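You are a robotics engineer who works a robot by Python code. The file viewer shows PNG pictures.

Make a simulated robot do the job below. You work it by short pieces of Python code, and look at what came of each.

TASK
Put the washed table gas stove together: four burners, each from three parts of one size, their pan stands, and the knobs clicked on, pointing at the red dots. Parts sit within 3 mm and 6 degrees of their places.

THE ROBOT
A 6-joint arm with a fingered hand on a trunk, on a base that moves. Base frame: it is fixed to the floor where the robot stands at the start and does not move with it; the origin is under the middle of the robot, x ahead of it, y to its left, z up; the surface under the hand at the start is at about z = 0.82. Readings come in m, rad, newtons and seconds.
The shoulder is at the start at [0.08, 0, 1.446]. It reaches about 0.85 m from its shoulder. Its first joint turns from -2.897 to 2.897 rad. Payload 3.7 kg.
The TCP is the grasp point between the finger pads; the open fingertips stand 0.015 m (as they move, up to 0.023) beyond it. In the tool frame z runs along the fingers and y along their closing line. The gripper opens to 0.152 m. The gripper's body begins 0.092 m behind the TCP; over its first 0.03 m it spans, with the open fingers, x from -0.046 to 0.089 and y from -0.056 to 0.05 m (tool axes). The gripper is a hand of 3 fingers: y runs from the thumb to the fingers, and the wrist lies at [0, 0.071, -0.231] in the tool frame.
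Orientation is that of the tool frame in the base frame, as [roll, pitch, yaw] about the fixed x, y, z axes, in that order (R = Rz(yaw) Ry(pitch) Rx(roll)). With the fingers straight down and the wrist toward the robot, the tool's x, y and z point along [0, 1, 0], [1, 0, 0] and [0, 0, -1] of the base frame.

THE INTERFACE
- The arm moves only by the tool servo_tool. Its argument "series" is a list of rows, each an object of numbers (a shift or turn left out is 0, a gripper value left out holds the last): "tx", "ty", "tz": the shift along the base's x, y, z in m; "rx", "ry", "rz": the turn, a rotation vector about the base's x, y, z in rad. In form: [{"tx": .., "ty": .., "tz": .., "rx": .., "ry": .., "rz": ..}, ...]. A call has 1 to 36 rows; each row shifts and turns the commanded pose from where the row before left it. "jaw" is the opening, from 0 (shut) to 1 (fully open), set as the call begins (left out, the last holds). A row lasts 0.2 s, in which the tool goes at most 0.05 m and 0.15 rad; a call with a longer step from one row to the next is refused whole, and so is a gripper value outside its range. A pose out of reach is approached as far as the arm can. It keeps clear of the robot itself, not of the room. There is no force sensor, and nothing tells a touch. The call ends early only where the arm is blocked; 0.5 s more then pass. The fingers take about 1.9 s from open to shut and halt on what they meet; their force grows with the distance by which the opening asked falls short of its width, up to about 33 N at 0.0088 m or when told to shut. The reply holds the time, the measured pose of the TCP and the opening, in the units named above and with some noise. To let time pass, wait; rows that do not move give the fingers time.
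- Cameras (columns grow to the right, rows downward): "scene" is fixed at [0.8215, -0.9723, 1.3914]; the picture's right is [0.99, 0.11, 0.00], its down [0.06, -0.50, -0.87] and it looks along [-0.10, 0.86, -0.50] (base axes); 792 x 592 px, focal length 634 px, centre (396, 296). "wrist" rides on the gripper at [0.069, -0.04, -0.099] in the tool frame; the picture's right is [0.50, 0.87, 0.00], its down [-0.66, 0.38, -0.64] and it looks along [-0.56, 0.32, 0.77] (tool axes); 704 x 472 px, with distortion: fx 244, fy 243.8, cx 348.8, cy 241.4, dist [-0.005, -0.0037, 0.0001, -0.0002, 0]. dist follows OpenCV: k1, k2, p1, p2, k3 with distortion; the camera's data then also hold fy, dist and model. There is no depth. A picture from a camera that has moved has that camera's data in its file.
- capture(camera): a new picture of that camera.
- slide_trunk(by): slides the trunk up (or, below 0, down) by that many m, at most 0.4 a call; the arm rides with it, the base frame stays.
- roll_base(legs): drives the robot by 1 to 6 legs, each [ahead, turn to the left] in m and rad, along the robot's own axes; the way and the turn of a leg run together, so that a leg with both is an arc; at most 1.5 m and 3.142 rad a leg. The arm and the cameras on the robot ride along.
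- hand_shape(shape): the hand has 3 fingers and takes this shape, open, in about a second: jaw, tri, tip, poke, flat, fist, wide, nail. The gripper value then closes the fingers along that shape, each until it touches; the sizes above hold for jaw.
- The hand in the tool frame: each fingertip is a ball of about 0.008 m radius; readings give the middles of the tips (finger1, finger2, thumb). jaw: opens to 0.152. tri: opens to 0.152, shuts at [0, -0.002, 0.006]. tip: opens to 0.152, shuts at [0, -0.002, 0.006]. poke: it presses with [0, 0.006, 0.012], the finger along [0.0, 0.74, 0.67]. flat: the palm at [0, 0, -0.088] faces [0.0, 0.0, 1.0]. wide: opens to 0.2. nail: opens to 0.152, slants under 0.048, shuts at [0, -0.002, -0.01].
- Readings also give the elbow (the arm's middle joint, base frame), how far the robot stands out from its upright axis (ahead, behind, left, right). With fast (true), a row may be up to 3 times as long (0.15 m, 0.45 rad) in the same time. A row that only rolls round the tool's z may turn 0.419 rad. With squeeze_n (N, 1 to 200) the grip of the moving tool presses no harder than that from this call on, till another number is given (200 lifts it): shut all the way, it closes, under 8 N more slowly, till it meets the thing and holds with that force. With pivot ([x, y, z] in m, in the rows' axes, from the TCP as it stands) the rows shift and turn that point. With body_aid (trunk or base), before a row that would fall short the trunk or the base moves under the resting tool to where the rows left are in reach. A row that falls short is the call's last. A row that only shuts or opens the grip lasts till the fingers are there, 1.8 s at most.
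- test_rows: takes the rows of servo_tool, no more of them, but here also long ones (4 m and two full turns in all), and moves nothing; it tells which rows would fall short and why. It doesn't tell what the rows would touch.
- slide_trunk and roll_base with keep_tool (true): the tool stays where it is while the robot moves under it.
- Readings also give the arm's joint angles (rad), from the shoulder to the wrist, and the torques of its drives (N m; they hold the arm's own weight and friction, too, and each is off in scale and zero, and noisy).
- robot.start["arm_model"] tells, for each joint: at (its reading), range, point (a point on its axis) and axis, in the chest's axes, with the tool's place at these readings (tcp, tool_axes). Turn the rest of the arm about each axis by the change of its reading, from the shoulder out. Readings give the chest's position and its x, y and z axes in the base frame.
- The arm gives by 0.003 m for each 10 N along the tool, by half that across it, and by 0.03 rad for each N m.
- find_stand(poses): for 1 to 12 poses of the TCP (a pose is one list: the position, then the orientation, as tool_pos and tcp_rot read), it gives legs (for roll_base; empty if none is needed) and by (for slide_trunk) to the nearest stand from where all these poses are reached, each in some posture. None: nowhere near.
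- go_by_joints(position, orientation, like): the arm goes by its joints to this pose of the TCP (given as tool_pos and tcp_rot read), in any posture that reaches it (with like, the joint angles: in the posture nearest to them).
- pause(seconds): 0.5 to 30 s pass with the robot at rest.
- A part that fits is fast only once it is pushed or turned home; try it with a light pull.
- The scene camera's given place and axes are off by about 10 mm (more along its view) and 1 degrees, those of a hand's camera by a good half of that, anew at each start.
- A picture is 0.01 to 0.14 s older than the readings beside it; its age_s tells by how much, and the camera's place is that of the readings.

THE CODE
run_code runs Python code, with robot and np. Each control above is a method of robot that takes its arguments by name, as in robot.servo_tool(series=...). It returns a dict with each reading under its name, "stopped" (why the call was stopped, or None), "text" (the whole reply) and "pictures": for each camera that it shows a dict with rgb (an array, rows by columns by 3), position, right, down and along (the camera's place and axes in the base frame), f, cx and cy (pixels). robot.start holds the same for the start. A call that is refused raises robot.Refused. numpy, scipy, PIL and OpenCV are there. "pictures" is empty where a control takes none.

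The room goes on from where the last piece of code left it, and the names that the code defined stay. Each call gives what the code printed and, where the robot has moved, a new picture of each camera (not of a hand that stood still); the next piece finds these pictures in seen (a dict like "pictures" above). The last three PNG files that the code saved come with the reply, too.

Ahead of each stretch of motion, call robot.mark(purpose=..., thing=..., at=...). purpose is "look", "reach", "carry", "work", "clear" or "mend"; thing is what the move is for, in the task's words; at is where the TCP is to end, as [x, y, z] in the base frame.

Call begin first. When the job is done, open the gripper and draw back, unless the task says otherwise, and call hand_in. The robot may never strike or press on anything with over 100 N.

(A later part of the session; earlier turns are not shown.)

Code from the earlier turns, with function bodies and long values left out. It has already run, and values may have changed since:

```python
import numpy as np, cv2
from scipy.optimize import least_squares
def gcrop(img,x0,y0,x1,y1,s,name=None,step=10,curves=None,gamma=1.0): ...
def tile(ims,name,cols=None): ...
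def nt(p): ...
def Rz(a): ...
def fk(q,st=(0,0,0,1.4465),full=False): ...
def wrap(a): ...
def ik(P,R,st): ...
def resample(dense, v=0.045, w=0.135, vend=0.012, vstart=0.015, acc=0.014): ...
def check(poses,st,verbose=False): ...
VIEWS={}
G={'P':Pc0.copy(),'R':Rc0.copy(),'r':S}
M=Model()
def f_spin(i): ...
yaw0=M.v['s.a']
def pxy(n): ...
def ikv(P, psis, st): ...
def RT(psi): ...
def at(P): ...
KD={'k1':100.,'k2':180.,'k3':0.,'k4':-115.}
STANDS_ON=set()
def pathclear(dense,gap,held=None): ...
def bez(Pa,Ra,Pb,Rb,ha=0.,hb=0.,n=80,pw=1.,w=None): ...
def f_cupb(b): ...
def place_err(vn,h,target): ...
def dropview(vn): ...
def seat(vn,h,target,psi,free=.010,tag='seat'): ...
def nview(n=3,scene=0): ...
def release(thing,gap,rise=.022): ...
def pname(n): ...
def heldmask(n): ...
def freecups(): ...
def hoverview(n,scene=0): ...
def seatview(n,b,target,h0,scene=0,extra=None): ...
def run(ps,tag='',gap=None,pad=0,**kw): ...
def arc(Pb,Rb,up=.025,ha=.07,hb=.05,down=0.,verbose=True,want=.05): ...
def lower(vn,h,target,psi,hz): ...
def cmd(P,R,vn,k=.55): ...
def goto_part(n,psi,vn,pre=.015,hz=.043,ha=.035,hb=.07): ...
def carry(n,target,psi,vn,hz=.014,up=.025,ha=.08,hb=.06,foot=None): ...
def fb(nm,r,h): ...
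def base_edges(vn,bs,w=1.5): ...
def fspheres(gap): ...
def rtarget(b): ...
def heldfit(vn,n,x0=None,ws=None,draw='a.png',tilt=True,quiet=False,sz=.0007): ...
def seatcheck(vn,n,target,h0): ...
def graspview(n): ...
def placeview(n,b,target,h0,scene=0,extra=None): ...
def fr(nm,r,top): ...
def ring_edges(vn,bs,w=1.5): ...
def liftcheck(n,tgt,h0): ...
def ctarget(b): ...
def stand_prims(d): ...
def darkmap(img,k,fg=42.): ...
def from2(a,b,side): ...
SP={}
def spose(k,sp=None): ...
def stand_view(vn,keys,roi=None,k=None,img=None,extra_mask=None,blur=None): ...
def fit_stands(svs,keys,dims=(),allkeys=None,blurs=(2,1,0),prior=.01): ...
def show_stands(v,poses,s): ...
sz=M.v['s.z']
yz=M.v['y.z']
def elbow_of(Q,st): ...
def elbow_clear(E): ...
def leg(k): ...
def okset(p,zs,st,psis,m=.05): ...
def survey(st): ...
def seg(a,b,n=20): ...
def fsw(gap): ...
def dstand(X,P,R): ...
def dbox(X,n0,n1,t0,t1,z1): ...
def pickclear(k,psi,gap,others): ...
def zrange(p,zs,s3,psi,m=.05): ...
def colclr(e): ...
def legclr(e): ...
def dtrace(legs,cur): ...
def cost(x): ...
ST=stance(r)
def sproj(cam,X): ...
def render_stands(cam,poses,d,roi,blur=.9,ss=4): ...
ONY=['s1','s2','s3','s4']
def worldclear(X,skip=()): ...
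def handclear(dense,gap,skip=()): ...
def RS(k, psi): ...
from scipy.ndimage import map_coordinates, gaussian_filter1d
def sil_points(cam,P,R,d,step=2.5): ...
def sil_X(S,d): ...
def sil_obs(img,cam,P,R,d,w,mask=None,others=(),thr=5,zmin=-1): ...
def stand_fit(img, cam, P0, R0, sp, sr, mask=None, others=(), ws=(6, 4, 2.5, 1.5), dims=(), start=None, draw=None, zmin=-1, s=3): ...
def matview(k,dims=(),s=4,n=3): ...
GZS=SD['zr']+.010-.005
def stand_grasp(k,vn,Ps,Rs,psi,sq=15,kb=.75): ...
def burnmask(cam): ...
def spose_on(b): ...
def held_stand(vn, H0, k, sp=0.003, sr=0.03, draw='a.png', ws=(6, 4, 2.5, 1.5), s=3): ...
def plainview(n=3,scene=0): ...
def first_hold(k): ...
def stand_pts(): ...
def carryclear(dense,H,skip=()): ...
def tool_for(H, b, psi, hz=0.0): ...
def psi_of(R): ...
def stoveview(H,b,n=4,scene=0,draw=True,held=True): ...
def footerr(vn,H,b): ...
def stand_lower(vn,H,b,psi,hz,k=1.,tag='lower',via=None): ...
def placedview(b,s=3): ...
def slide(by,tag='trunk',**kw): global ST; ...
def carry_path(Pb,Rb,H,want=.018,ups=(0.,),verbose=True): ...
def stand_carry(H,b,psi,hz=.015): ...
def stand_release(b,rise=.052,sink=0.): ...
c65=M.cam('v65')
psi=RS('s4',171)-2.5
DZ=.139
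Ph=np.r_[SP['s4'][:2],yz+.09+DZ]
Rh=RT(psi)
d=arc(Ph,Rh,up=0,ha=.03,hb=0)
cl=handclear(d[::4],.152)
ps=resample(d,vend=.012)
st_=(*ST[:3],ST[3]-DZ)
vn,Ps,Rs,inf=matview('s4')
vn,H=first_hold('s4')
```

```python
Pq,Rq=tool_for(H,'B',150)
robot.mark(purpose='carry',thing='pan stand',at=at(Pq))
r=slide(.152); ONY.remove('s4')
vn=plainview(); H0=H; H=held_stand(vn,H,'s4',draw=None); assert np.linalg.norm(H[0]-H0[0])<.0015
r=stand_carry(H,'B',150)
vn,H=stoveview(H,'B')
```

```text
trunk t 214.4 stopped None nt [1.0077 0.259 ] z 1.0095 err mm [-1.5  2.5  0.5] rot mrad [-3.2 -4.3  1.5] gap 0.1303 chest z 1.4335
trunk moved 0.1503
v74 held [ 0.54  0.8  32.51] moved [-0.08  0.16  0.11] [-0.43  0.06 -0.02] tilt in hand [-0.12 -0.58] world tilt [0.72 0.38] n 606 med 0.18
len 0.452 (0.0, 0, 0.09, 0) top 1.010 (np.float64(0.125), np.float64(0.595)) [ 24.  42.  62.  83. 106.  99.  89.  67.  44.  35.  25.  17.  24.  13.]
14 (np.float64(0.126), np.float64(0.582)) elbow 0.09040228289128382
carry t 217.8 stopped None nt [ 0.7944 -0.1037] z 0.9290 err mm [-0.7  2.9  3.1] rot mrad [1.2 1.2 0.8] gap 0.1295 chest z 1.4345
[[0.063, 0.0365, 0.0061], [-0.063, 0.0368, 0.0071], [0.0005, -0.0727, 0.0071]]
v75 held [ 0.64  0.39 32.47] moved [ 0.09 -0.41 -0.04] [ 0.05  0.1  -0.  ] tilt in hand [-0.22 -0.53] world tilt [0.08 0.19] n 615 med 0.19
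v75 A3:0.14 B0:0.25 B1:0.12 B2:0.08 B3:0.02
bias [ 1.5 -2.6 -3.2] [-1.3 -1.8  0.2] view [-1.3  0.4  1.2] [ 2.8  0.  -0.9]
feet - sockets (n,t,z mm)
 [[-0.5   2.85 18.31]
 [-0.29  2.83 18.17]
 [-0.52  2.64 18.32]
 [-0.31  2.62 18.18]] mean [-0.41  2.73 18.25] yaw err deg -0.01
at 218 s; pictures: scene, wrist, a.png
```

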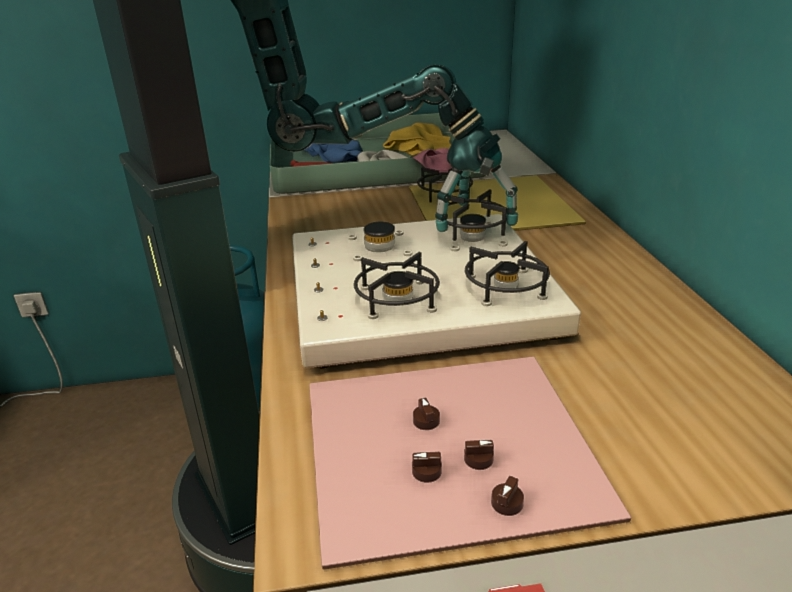

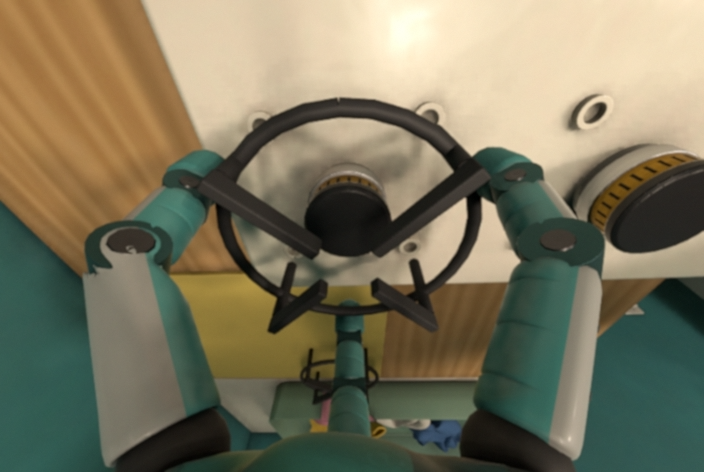

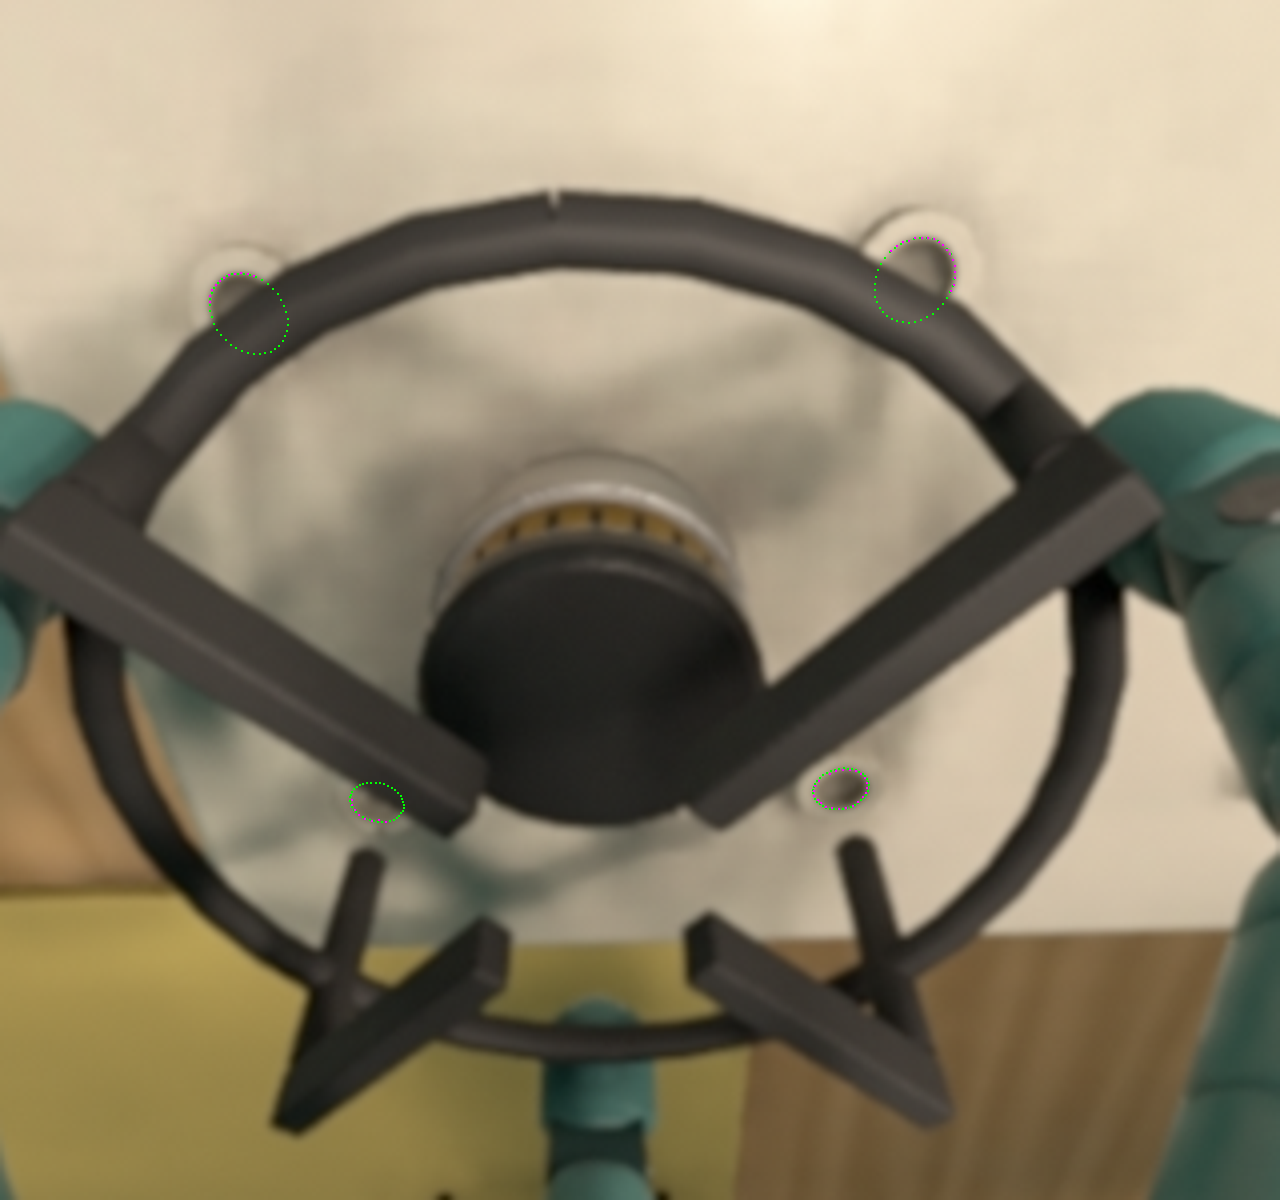

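```python
r=stand_lower(vn,H,'B',150,.0085,k=.65)
vn,H=stoveview(H,'B')
```

```text
move [ 0.75 -1.63 -9.73] [ 0.5 -1.4  0.2] 3
lower t 218.8 stopped None nt [ 0.7948 -0.1066] z 0.9189 err mm [-0.3  1.8  2.7] rot mrad [0.1 0.7 0.6] gap 0.1295 chest z 1.4345
v76 held [ 0.59  0.39 32.49] moved [-0.04 -0.    0.02] [-0.01  0.01  0.01] tilt in hand [-0.23 -0.54] world tilt [0.11 0.2 ] n 602 med 0.19
v76 A3:0.14 B0:0.25 B1:0.26 B2:0.12
bias [ 1.4 -1.8 -3.9] [ 2.7 -1.5  0.3] view [-0.5 -0.1 -0.2] [-0.6 -2.  -0.3]
feet - sockets (n,t,z mm)
 [[-0.37  0.14  9.03]
 [-0.16  0.12  8.93]
 [-0.39 -0.06  9.39]
 [-0.18 -0.08  9.29]] mean [-0.28  0.03  9.16] yaw err deg -0.01
at 219 s; pictures: scene, wrist, a.png
```

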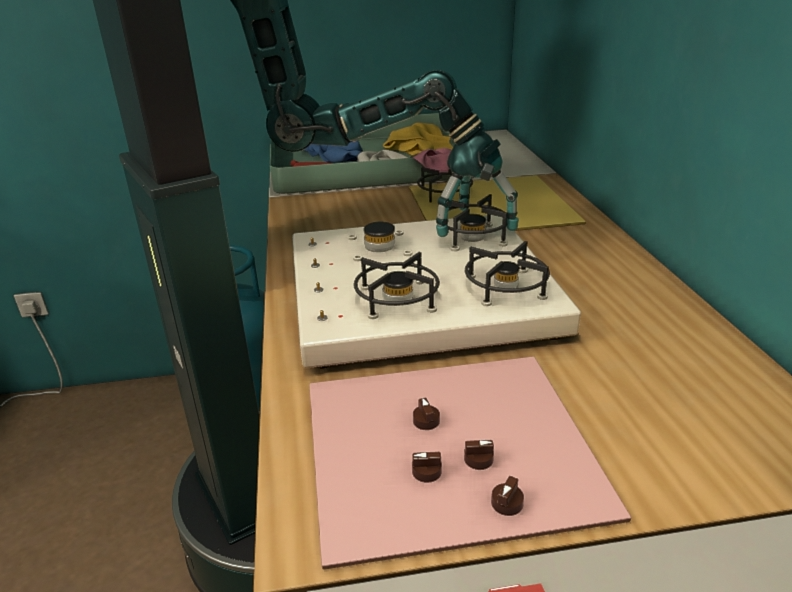

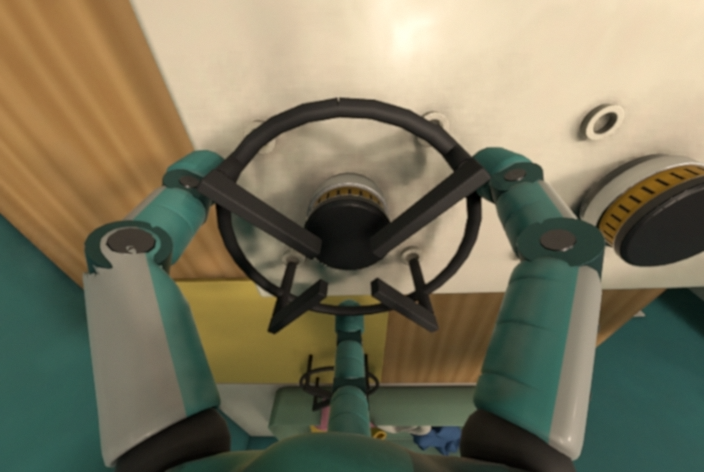

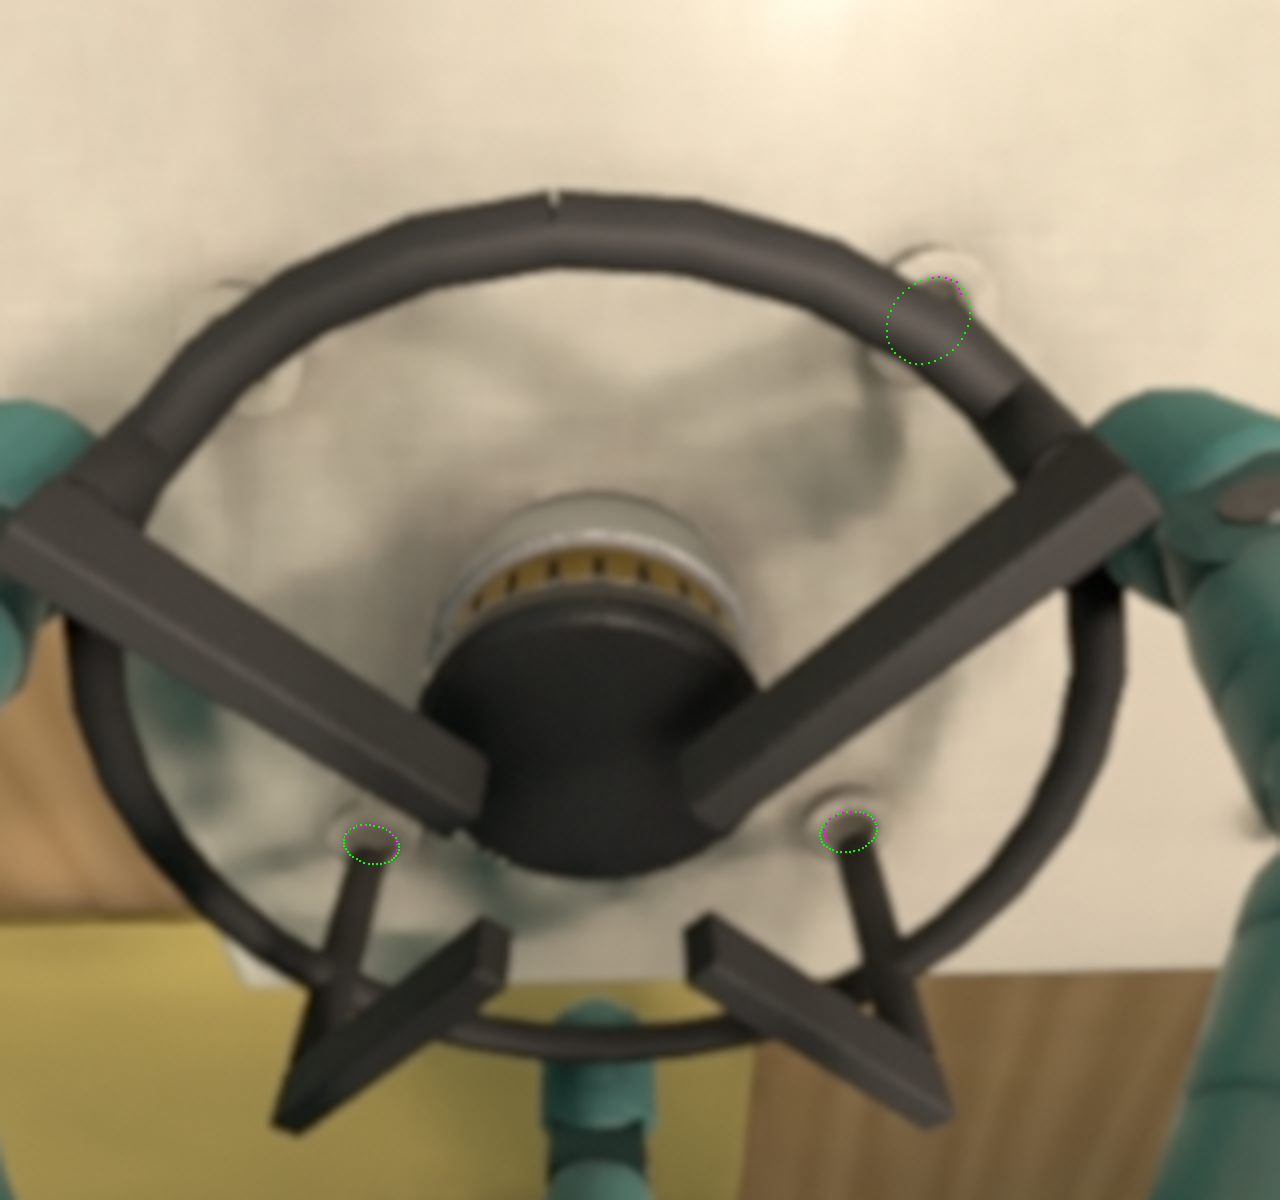

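```python
r=stand_lower(vn,H,'B',150,.0006,k=.7,tag='seat',via=.006)
vn,H=stoveview(H,'B',scene=3)
gcrop(VIEWS[vn]['scene']['f32'],420,175,530,265,9,'b.png',step=0,gamma=.8)
```

```text
move [ 0.19 -0.06 -8.55] [4.1 0.1 0.2] 3
seat t 219.9 stopped None nt [ 0.7934 -0.1075] z 0.9101 err mm [-1.6  0.7  2.5] rot mrad [-3.9  0.6  0.4] gap 0.1295 chest z 1.4345
v77 held [ 0.51  0.42 32.37] moved [-0.08  0.04 -0.12] [-0.01 -0.1  -0.02] tilt in hand [-0.13 -0.55] world tilt [-0.01  0.11] n 571 med 0.20
v77 A3:0.15
bias [ 0.8 -1.2 -4.1] [ 6.2 -2.2 -0.4] view [0.2 0.2 0.6] [ 0.3  0.5 -0.1]
feet - sockets (n,t,z mm)
 [[ 0.11 -0.69  0.98]
 [ 0.32 -0.6   0.9 ]
 [ 0.2  -0.9   1.12]
 [ 0.41 -0.81  1.04]] mean [ 0.26 -0.75  1.01] yaw err deg 0.06
at 220 s; pictures: scene, wrist, a.png, b.png
```

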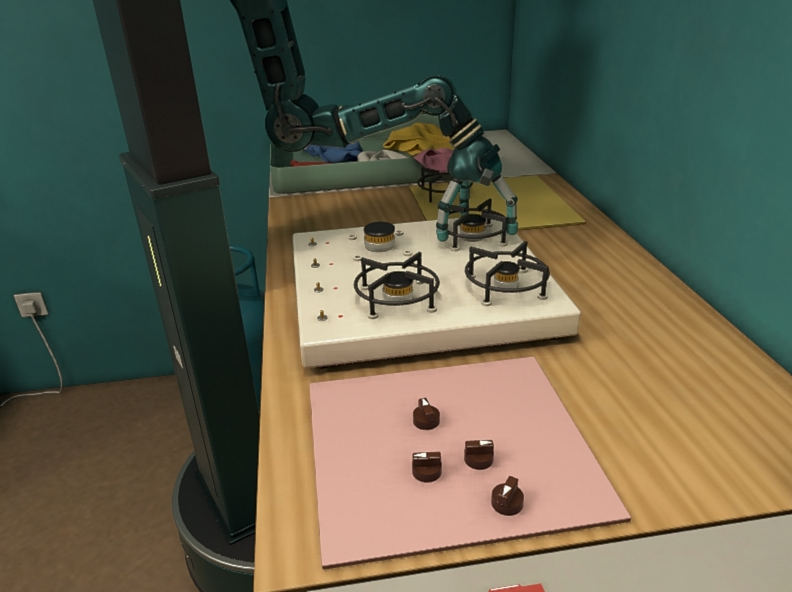

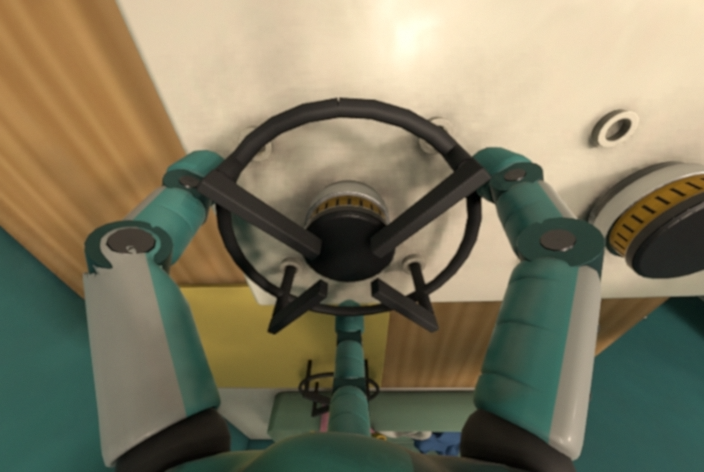

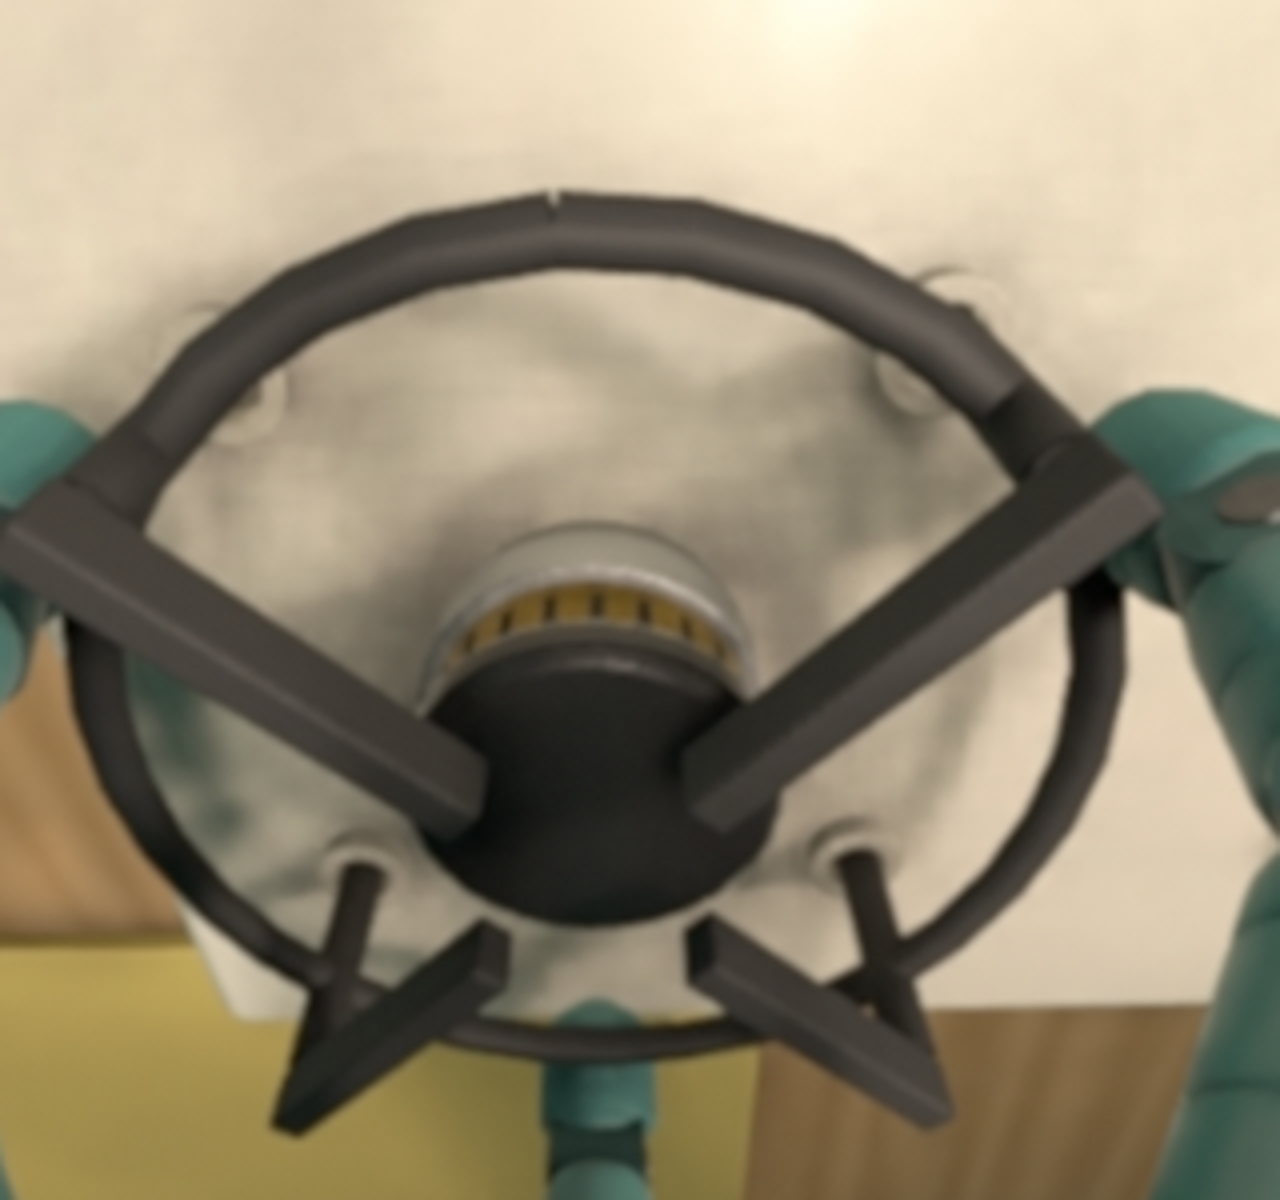

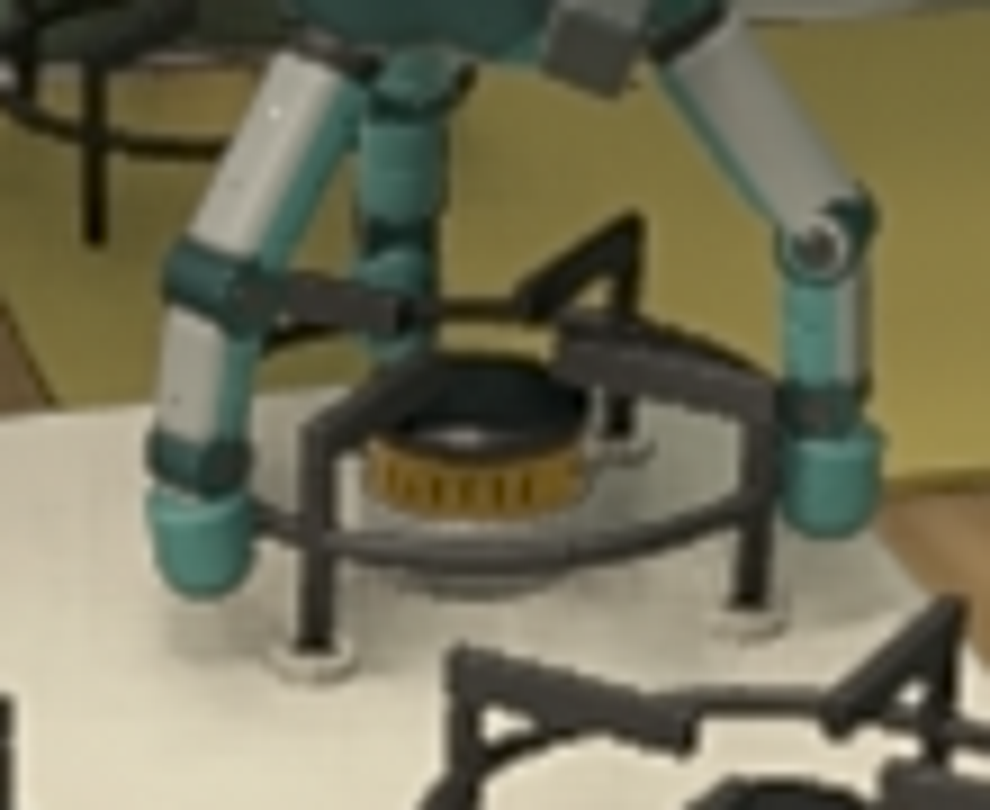

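```python
r=stand_release('B',sink=.0006)
vn=placedview('B')
ims=[]
for k in ('k1','k2','k3','k4'):
    c_=[]
    for q in VIEWS:
        if q not in M.cams: continue
        cc=M.cam(q); X=pxy(k)+[0,0,M.v['m.z']+.02]; uv,z=sproj(cc,X[None]); uv=uv[0]; dist=np.linalg.norm(X-cc.pos)
        if z[0]>.02 and 40<uv[0]<664 and 40<uv[1]<430 and (VIEWS[q].get('mask') is None or not VIEWS[q]['mask'][int(uv[1])-20:int(uv[1])+20,int(uv[0])-20:int(uv[0])+20].any()): c_.append((dist,q,uv))
    c_.sort(key=lambda a:a[0]); print(k,[(q,round(d_,3)) for d_,q,_ in c_[:8]])
    for d_,q,uv in c_[:4]:
        u,v=uv.astype(int); ims.append(gcrop(VIEWS[q]['f32'],u-40,v-40,u+40,v+40,4,step=0,gamma=.6))
tile(ims,'b.png',4)
```

```text
(np.float64(0.113), np.float64(0.426))
release t 222.8 stopped None nt [ 0.7953 -0.1077] z 0.9623 err mm [0.3 1.  2.7] rot mrad [-5.7 -2.   0.4] gap 0.1516 chest z 1.4345
[[0.0723, 0.0415, 0.0065], [-0.0731, 0.0417, 0.0059], [0.0004, -0.0852, 0.0063]]
v78 A2:0.24 A3:0.15
stand on B off (n,t,z) [-0.4 -0.4  0.2] rot deg [-0.08 -0.06 -0.  ] med 0.17 view [-0.5  0.2 -0.3]
k1 [('v4', np.float64(0.129)), ('v3', np.float64(0.144)), ('v52', np.float64(0.232)), ('v2', np.float64(0.25)), ('v15', np.float64(0.292))]
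k2 [('v4', np.float64(0.148)), ('v3', np.float64(0.165)), ('v29', np.float64(0.166)), ('v48', np.float64(0.181)), ('v43', np.float64(0.189)), ('v47', np.float64(0.196)), ('v2', np.float64(0.251)), ('v1', np.float64(0.613))]
k3 [('v25', np.float64(0.148)), ('v24', np.float64(0.166)), ('v48', np.float64(0.24)), ('v47', np.float64(0.252)), ('v33', np.float64(0.268)), ('v32', np.float64(0.279)), ('v2', np.float64(0.289))]
k4 [('v25', np.float64(0.104)), ('v24', np.float64(0.128)), ('v29', np.float64(0.19)), ('v28', np.float64(0.203)), ('v15', np.float64(0.276)), ('v42', np.float64(0.29)), ('v2', np.float64(0.322)), ('v53', np.float64(0.342))]
at 223 s; pictures: scene, wrist, a.png, b.png
```

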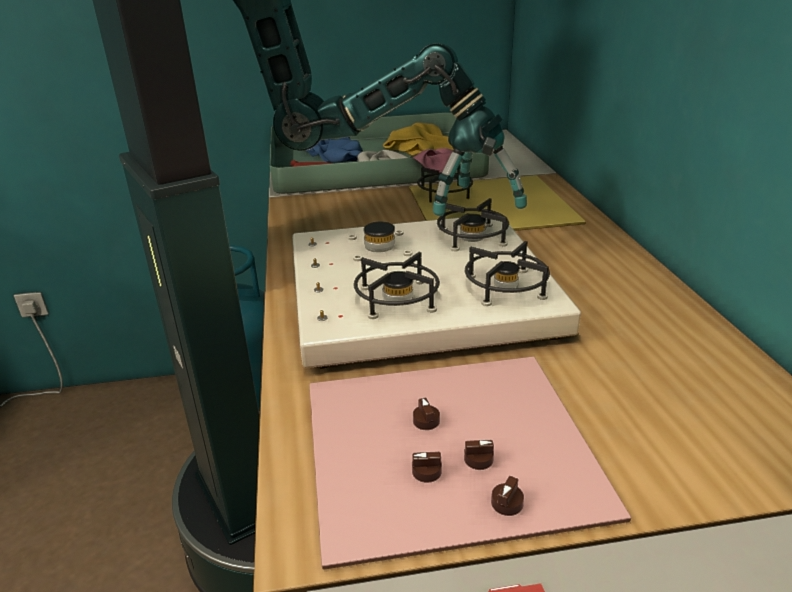

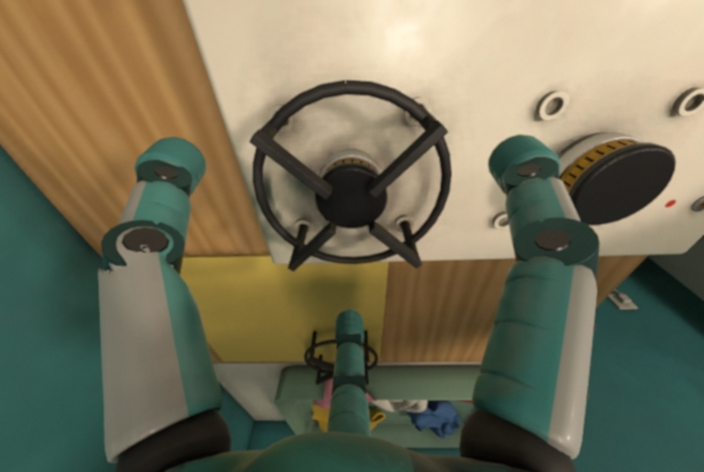

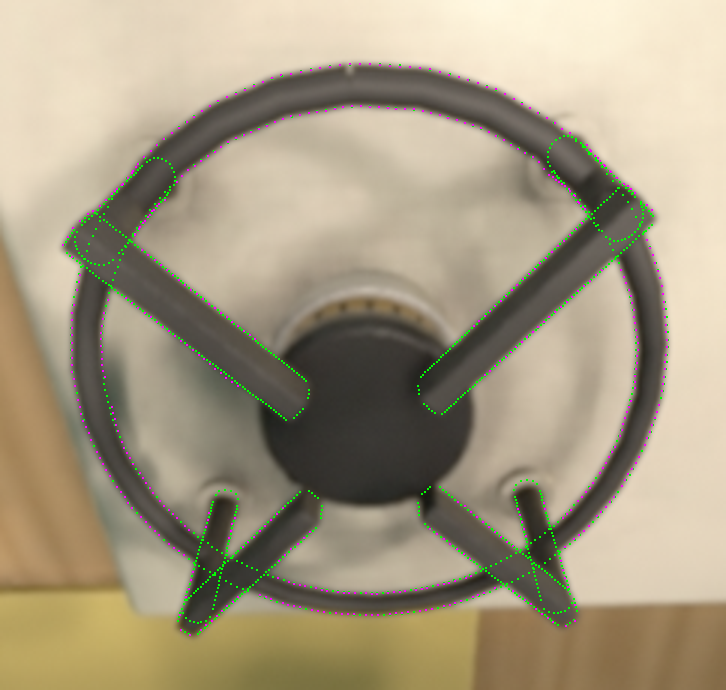

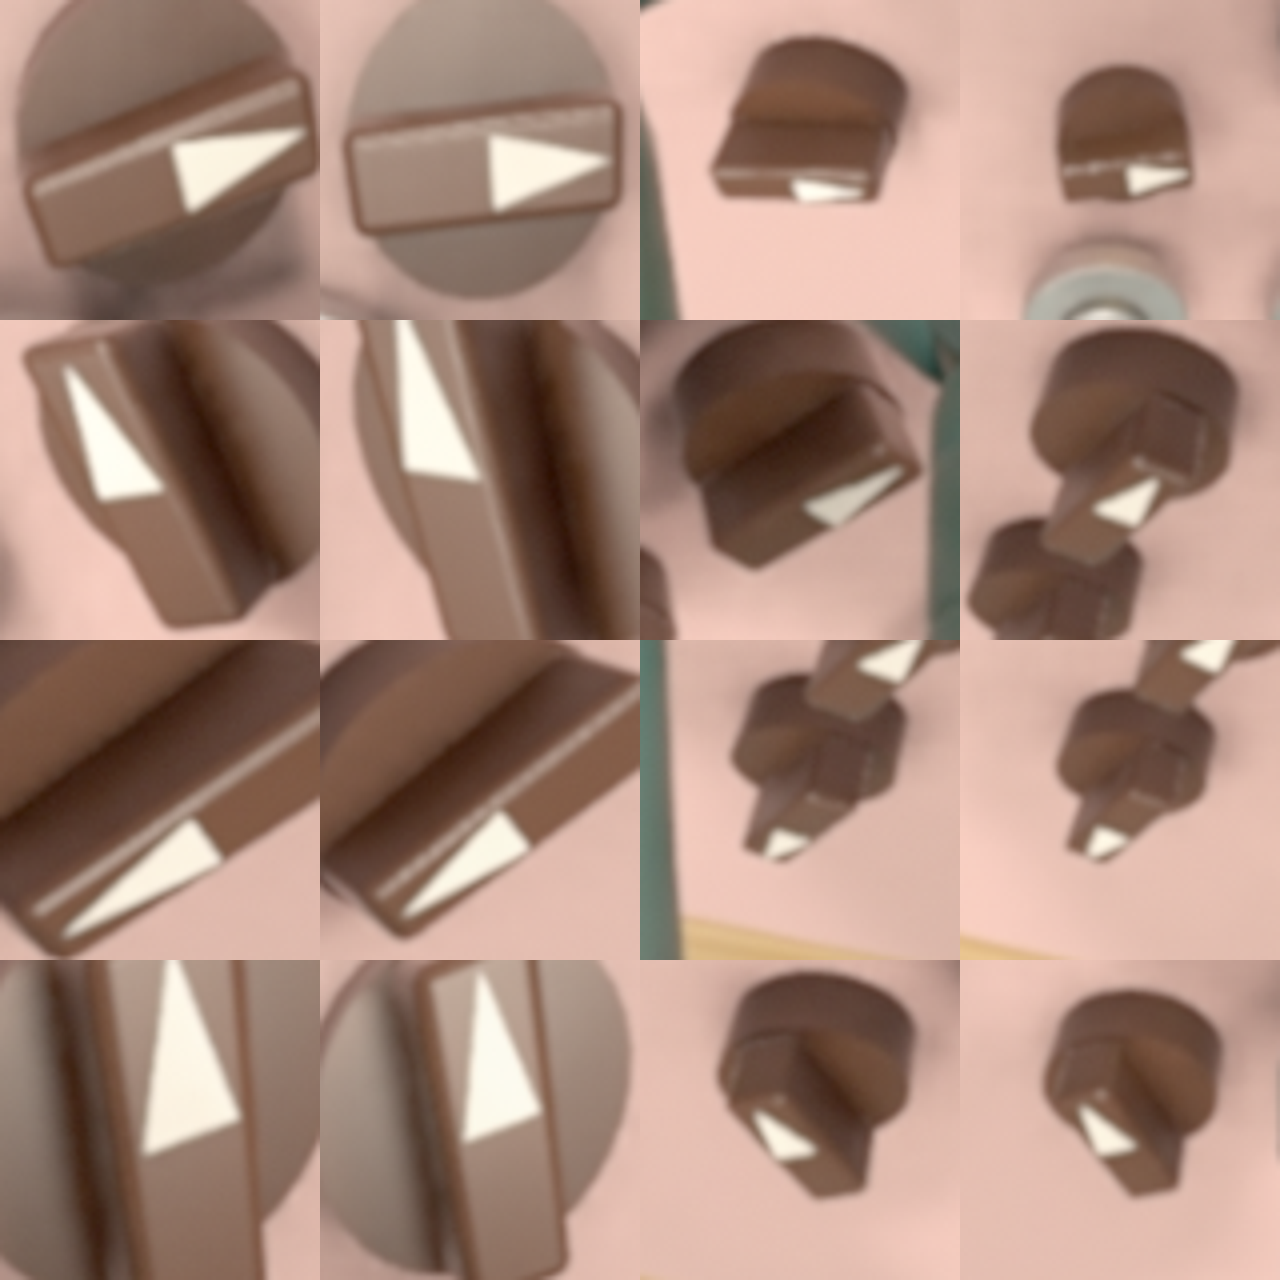

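```python
KDIM=dict(r=.0178,h=.013,a=.0175,b=.006,top=.027,x0=.0005,x1=.0155,tw=.0042,zt=.0003)
def knob_prims(d):
    a=np.linspace(0,2*np.pi,60,endpoint=False)
    cyl=np.array([[d['r']*np.cos(t),d['r']*np.sin(t),z] for z in (0,d['h']) for t in a]); e=.0008
    box=np.array([[sx*(d['a']-ex),sy*(d['b']-ey),z] for sx in (-1,1) for sy in (-1,1) for z,ex,ey in ((d['h']-.001,e,0),(d['h']-.001,0,e),(d['top']-e,e,0),(d['top']-e,0,e),(d['top'],e,e))])
    zt=d['top']+d['zt']; tri=np.array([[d['x0'],d['tw'],zt],[d['x0'],-d['tw'],zt],[d['x1'],0,zt]])
    return [cyl,box,tri]
def knob_mask(cam,poses,d,shape,grow=0):
    m=np.zeros(shape,np.uint8)
    for P,R in poses:
        for hl in knob_prims(d)[:2]:
            U,z=sproj(cam,hl@R.T+P)
            if z.min()>.015: cv2.fillConvexPoly(m,cv2.convexHull(np.round(U*16).astype(np.int32)),255,16,4)
    if grow: m=cv2.dilate(m,np.ones((2*grow+1,)*2))
    return m.astype(np.float32)/255
def knob_sil(cam,P,R,d,step=1.5):
    out=[]
    for j,hl in enumerate(knob_prims(d)):
        U,z=sproj(cam,hl@R.T+P)
        if z.min()<.015: continue
        idx=cv2.convexHull(U.astype(np.float32),returnPoints=False).ravel(); cen=U.mean(0); acc=0
        for i0,i1 in zip(idx,np.roll(idx,-1)):
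            e=U[i1]-U[i0]; L_=np.linalg.norm(e)
            if L_<.2 or (j==1 and L_<3): continue
            n2=np.array([e[1],-e[0]])/L_; n2*=np.sign(n2@(U[i0]-cen)); m=max(int(L_/step),1)
            if L_<step:
                acc+=L_
                if acc<step: continue
                acc=0
            for f in (np.arange(m)+.5)/m:
                if j and min(f,1-f)*L_<1.5: continue
                if j==2:
                    q=U[i0]+e*f; ww=[abs(np.cross(np.r_[U[(k+1)%3]-U[k],0],np.r_[q-U[k],0])[2])/np.linalg.norm(U[(k+1)%3]-U[k]) for k in range(3)]
                    if sorted(ww)[1]<2.2: continue
                out.append((j,i0,i1,f,*n2))
    return np.array(out)
def knob_X(S,d):
    X=np.zeros((len(S),3))
    for j,hl in enumerate(knob_prims(d)):
        r=S[:,0]==j; i0,i1=S[r,1].astype(int),S[r,2].astype(int); X[r]=hl[i0]+(hl[i1]-hl[i0])*S[r,3:4]
    return X
def knob_obs(img,cam,P,R,d,w,mask=None,others=(),thr=4):
    S=knob_sil(cam,P,R,d); uv,_=sproj(cam,knob_X(S,d)@R.T+P); n2=S[:,4:6]; H_,W_=img.shape[:2]; tri=S[:,0]==2
    al=knob_mask(cam,[(P,R)]+list(others),d,(H_,W_)); smp=lambda im,q:map_coordinates(im,[q[...,1],q[...,0]],order=1,mode='nearest')
    ok=(uv[:,0]>w+3)&(uv[:,0]<W_-w-4)&(uv[:,1]>w+3)&(uv[:,1]<H_-w-4); tg=n2[:,::-1]*[1,-1]
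    for s_,t_ in ((1.8,0),(3.5,0),(2.5,2),(2.5,-2)): ok&=(smp(al,uv+n2*s_+tg*t_)<.3)|tri
    ok&=~tri|(smp(al,uv+n2*2.2)>.9)
    tm=np.zeros((H_,W_),np.uint8); cv2.fillConvexPoly(tm,np.round(sproj(cam,knob_prims(d)[2]@R.T+P)[0]).astype(np.int32),1); ok&=tri|(smp(tm.astype(np.float32),uv-n2*2.5)<.1)
    if mask is not None:
        for s_ in (-2,0,3): ok&=smp(mask.astype(np.float32),uv+n2*s_)<.1
    S,uv,n2,tg,tri=S[ok],uv[ok],n2[ok],tg[ok],tri[ok]; ss=np.arange(-w-2,w+2.01,.25); g=img[...,:2].mean(2).astype(np.float32)
    pr=np.mean([smp(g,uv[:,None]+n2[:,None]*ss[None,:,None]+tg[:,None]*t_) for t_ in (-.7,0,.7)],0); dv=gaussian_filter1d(pr,2.4,axis=1,order=1,mode='nearest')*4*np.where(tri,-1,1)[:,None]
    win=np.where(abs(ss)<=w)[0]; k=win[0]+dv[:,win].argmax(1); i=np.arange(len(k)); a,b,c_=dv[i,k-1],dv[i,k],dv[i,k+1]
    good=(b>thr)&(k>win[0])&(k<win[-1]); off=ss[k]+.25*.5*(a-c_)/np.minimum(a-2*b+c_,-1e-6)
    return S[good],(uv+n2*off[:,None])[good],np.clip(b[good]/20,.2,1.3)
def tri_dir(vn,k):
    cc=M.cam(vn); X=pxy(k)+[0,0,M.v['m.z']+.027]; g=np.arange(-.022,.022,.00025); XX=X+np.stack(np.meshgrid(g,g)+(np.zeros((len(g),)*2),),-1).reshape(-1,3) if 0 else X+np.array([[a,b,0] for b in g for a in g])
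    U,_=sproj(cc,XX); im=VIEWS[vn]['f32'][...,1]; val=map_coordinates(im,[U[:,1],U[:,0]],order=1); w_=(val>.9*val.max()-15)&(np.linalg.norm((XX-X)[:,:2],axis=1)<.017); c_=(XX[w_]-X).mean(0)
    return np.degrees(wrap(np.arctan2(c_[1],c_[0])-yaw0))
KV={'k1':['v4','v3','v52','v2'],'k2':['v4','v3','v29','v43'],'k3':['v25','v24','v33'],'k4':['v25','v24','v29','v28']}
KP={k:np.r_[pxy(k)[:2],yaw0+np.radians(tri_dir(KV[k][1],k))] for k in KV}; print({k:np.degrees(v[2]-yaw0).round(1) for k,v in KP.items()})
def kpose(k,kp=None): s=(kp or KP)[k]; return np.array([s[0],s[1],M.v['m.z']]),Rz(s[2])
dn=list(KDIM); ks=list(KV); vs=[(k,q) for k in ks for q in KV[k]]
x=np.zeros(12+len(dn)+2*len(vs))
def un(x): return {k:KP[k]+x[3*i:3*i+3]*[1,1,50] for i,k in enumerate(ks)},{q:KDIM[q]+x[12+i] for i,q in enumerate(dn)},x[12+len(dn):].reshape(-1,2)*1e3
for w in (4,3,2,1.5,1.5):
    kp,d,_=un(x); ob=[knob_obs(VIEWS[q]['f32'],M.cam(q),*kpose(k,kp),d,w,VIEWS[q].get('mask'),[kpose(o,kp) for o in ks if o!=k]) for k,q in vs]; cams=[M.cam(q) for k,q in vs]
    def rs(x):
        kp,d,sh=un(x); out=[x[:12]/.005,x[12:12+len(dn)]/.002,sh.ravel()/.08]
        for (k,q),(S,uv,wt),cc,s_ in zip(vs,ob,cams,sh):
            P,R=kpose(k,kp); out.append(((sproj(cc,knob_X(S,d)@R.T+P)[0]+s_-uv)*S[:,4:6]).sum(1)*wt/.3)
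        return np.concatenate(out)
    x=least_squares(rs,x,loss='soft_l1',x_scale=.001,max_nfev=8).x
kp,d,sh=un(x); KP.update(kp); KDIM.update(d); print({q:round(v,5) for q,v in d.items()}); print(sh.round(2).T)
for k in ks: print(k,nt(np.r_[KP[k][:2],0]).round(4),np.degrees(wrap(KP[k][2]-yaw0)).round(1)); KD[k]=np.degrees(wrap(KP[k][2]-yaw0))
ims=[]
for (k,q),(S,uv,wt),cc in list(zip(vs,ob,cams)):
    P,R=kpose(k); U=sproj(cc,knob_X(knob_sil(cc,P,R,d),d)@R.T+P)[0]; u,v=U.mean(0).astype(int); u=np.clip(u,55,648); v=np.clip(v,55,416)
    ims.append(gcrop(VIEWS[q]['f32'],u-55,v-55,u+55,v+55,3,step=0,gamma=.6,curves=[U,(uv,(255,0,255))]))
tile(ims,'b.png',4)
```

```text
{'k1': np.float64(97.1), 'k2': np.float64(173.4), 'k3': np.float64(-8.6), 'k4': np.float64(-133.7)}
{'r': np.float64(0.01786), 'h': np.float64(0.01261), 'a': np.float64(0.01664), 'b': np.float64(0.00554), 'top': np.float64(0.02648), 'x0': np.float64(0.0008), 'x1': np.float64(0.01553), 'tw': np.float64(0.00401), 'zt': np.float64(0.00049)}
[[-0.06 -0.05 -0.03  0.13 -0.   -0.    0.02  0.04 -0.13  0.27 -0.   -0.15  0.02 -0.3  -0.27]
 [ 0.05  0.09 -0.02  0.14 -0.03 -0.02 -0.21  0.02  0.16 -0.4  -0.27  0.48 -0.51 -0.17 -0.07]]
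k1 [ 0.6114 -0.5446] 96.7
k2 [ 0.5935 -0.6329] 172.5
k3 [ 0.6602 -0.6253] -7.9
k4 [ 0.6724 -0.6976] -130.5
at 223 s; pictures: b.png
```

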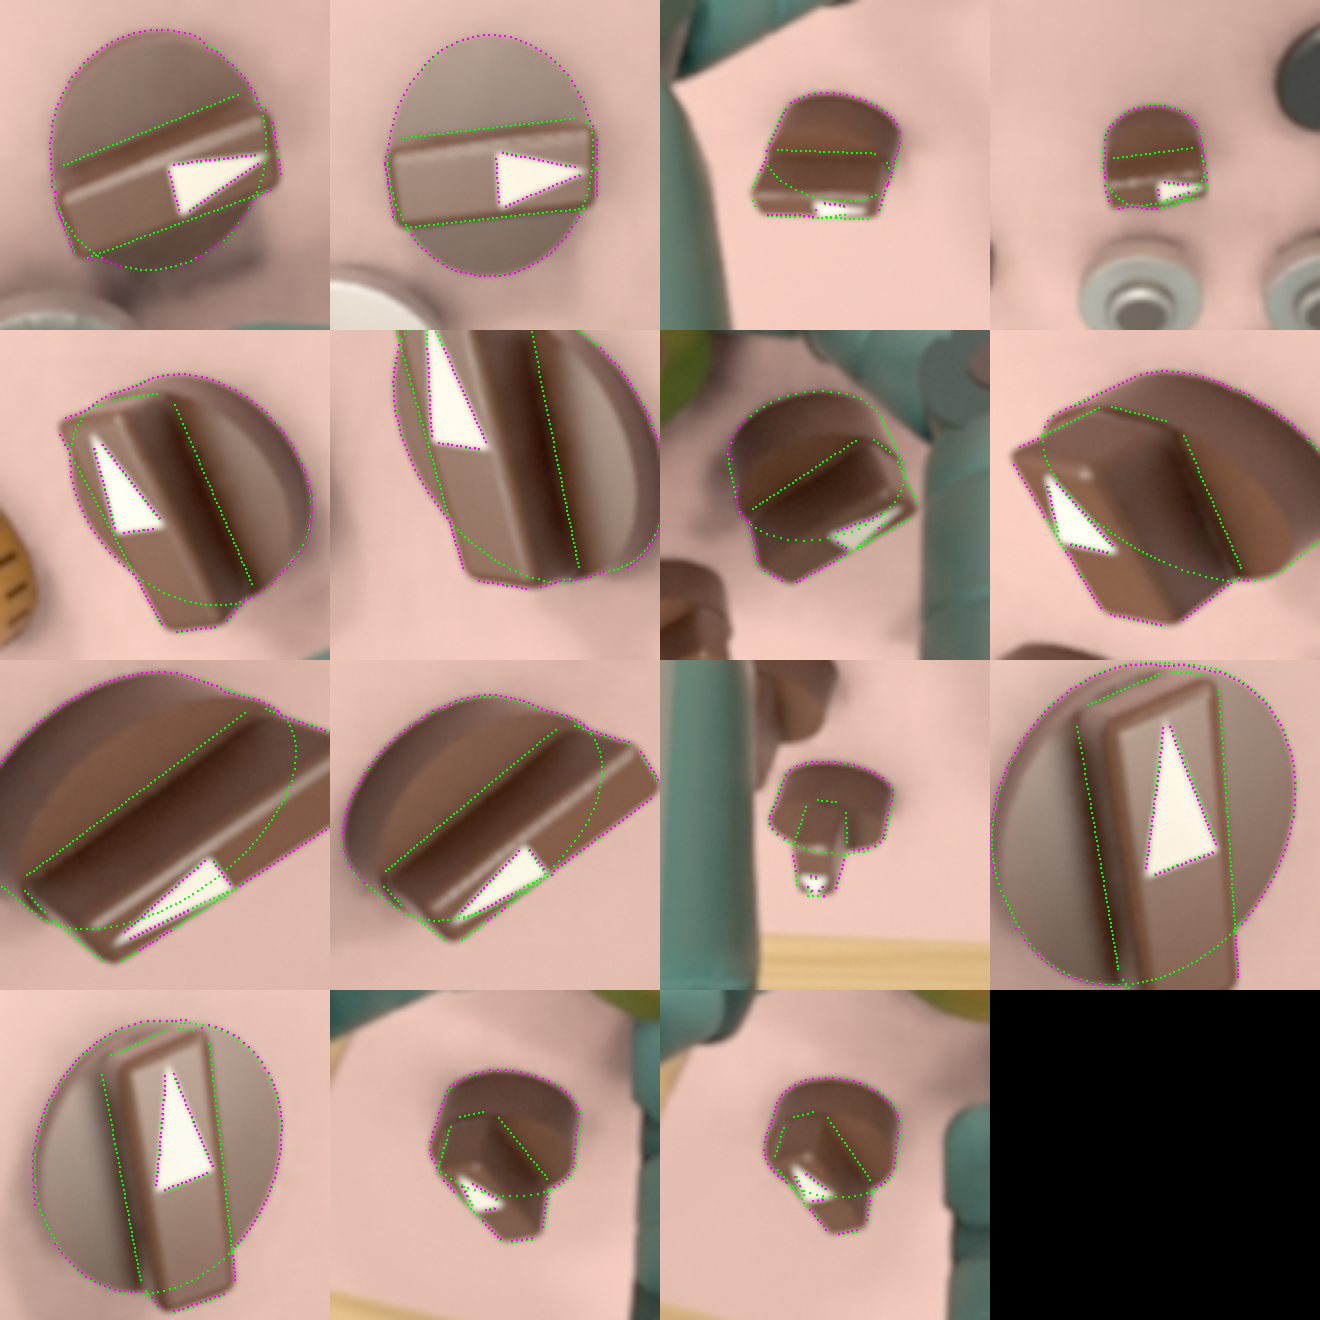

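```python
c_=[]
for q in VIEWS:
    if q not in M.cams: continue
    cc=M.cam(q)
    for i in range(4):
        g=f_spin(i)(M.v); X=np.array([g[0],g[1],sz+.008]); uv,z=sproj(cc,X[None]); uv=uv[0]; dist=np.linalg.norm(X-cc.pos)
        if z[0]>.02 and 30<uv[0]<674 and 30<uv[1]<440 and (VIEWS[q].get('mask') is None or not VIEWS[q]['mask'][int(uv[1])-14:int(uv[1])+14,int(uv[0])-14:int(uv[0])+14].any()): c_.append((dist,q,i,uv,np.degrees(np.arctan2(*nt(cc.pos-X)[::-1])),np.degrees(np.arcsin((cc.pos-X)[2]/dist))))
c_.sort(key=lambda a:a[0]); ims=[]
for d_,q,i,uv,az,el in c_[:16]:
    print(q,i,round(d_,3),'az',round(az),'el',round(el)); u,v=uv.astype(int); ims.append(gcrop(VIEWS[q]['f32'],u-30,v-30,u+30,v+30,5.5,step=0,gamma=1.))
tile(ims,'b.png',4); SPV=c_
```

```text
v10 3 0.15 az -26 el 46
v35 3 0.159 az -26 el 52
v0 1 0.161 az 86 el 57
v63 2 0.165 az -64 el 49
v34 3 0.169 az -27 el 56
v9 3 0.17 az -26 el 54
v53 3 0.172 az -116 el 19
v62 2 0.173 az -63 el 51
v61 2 0.174 az -62 el 53
v13 1 0.178 az -12 el 37
v52 3 0.183 az -116 el 26
v27 1 0.191 az -12 el 41
v12 1 0.194 az -12 el 44
v41 1 0.197 az -12 el 43
v40 1 0.2 az -12 el 45
v26 1 0.2 az -13 el 44
at 223 s; pictures: b.png
```

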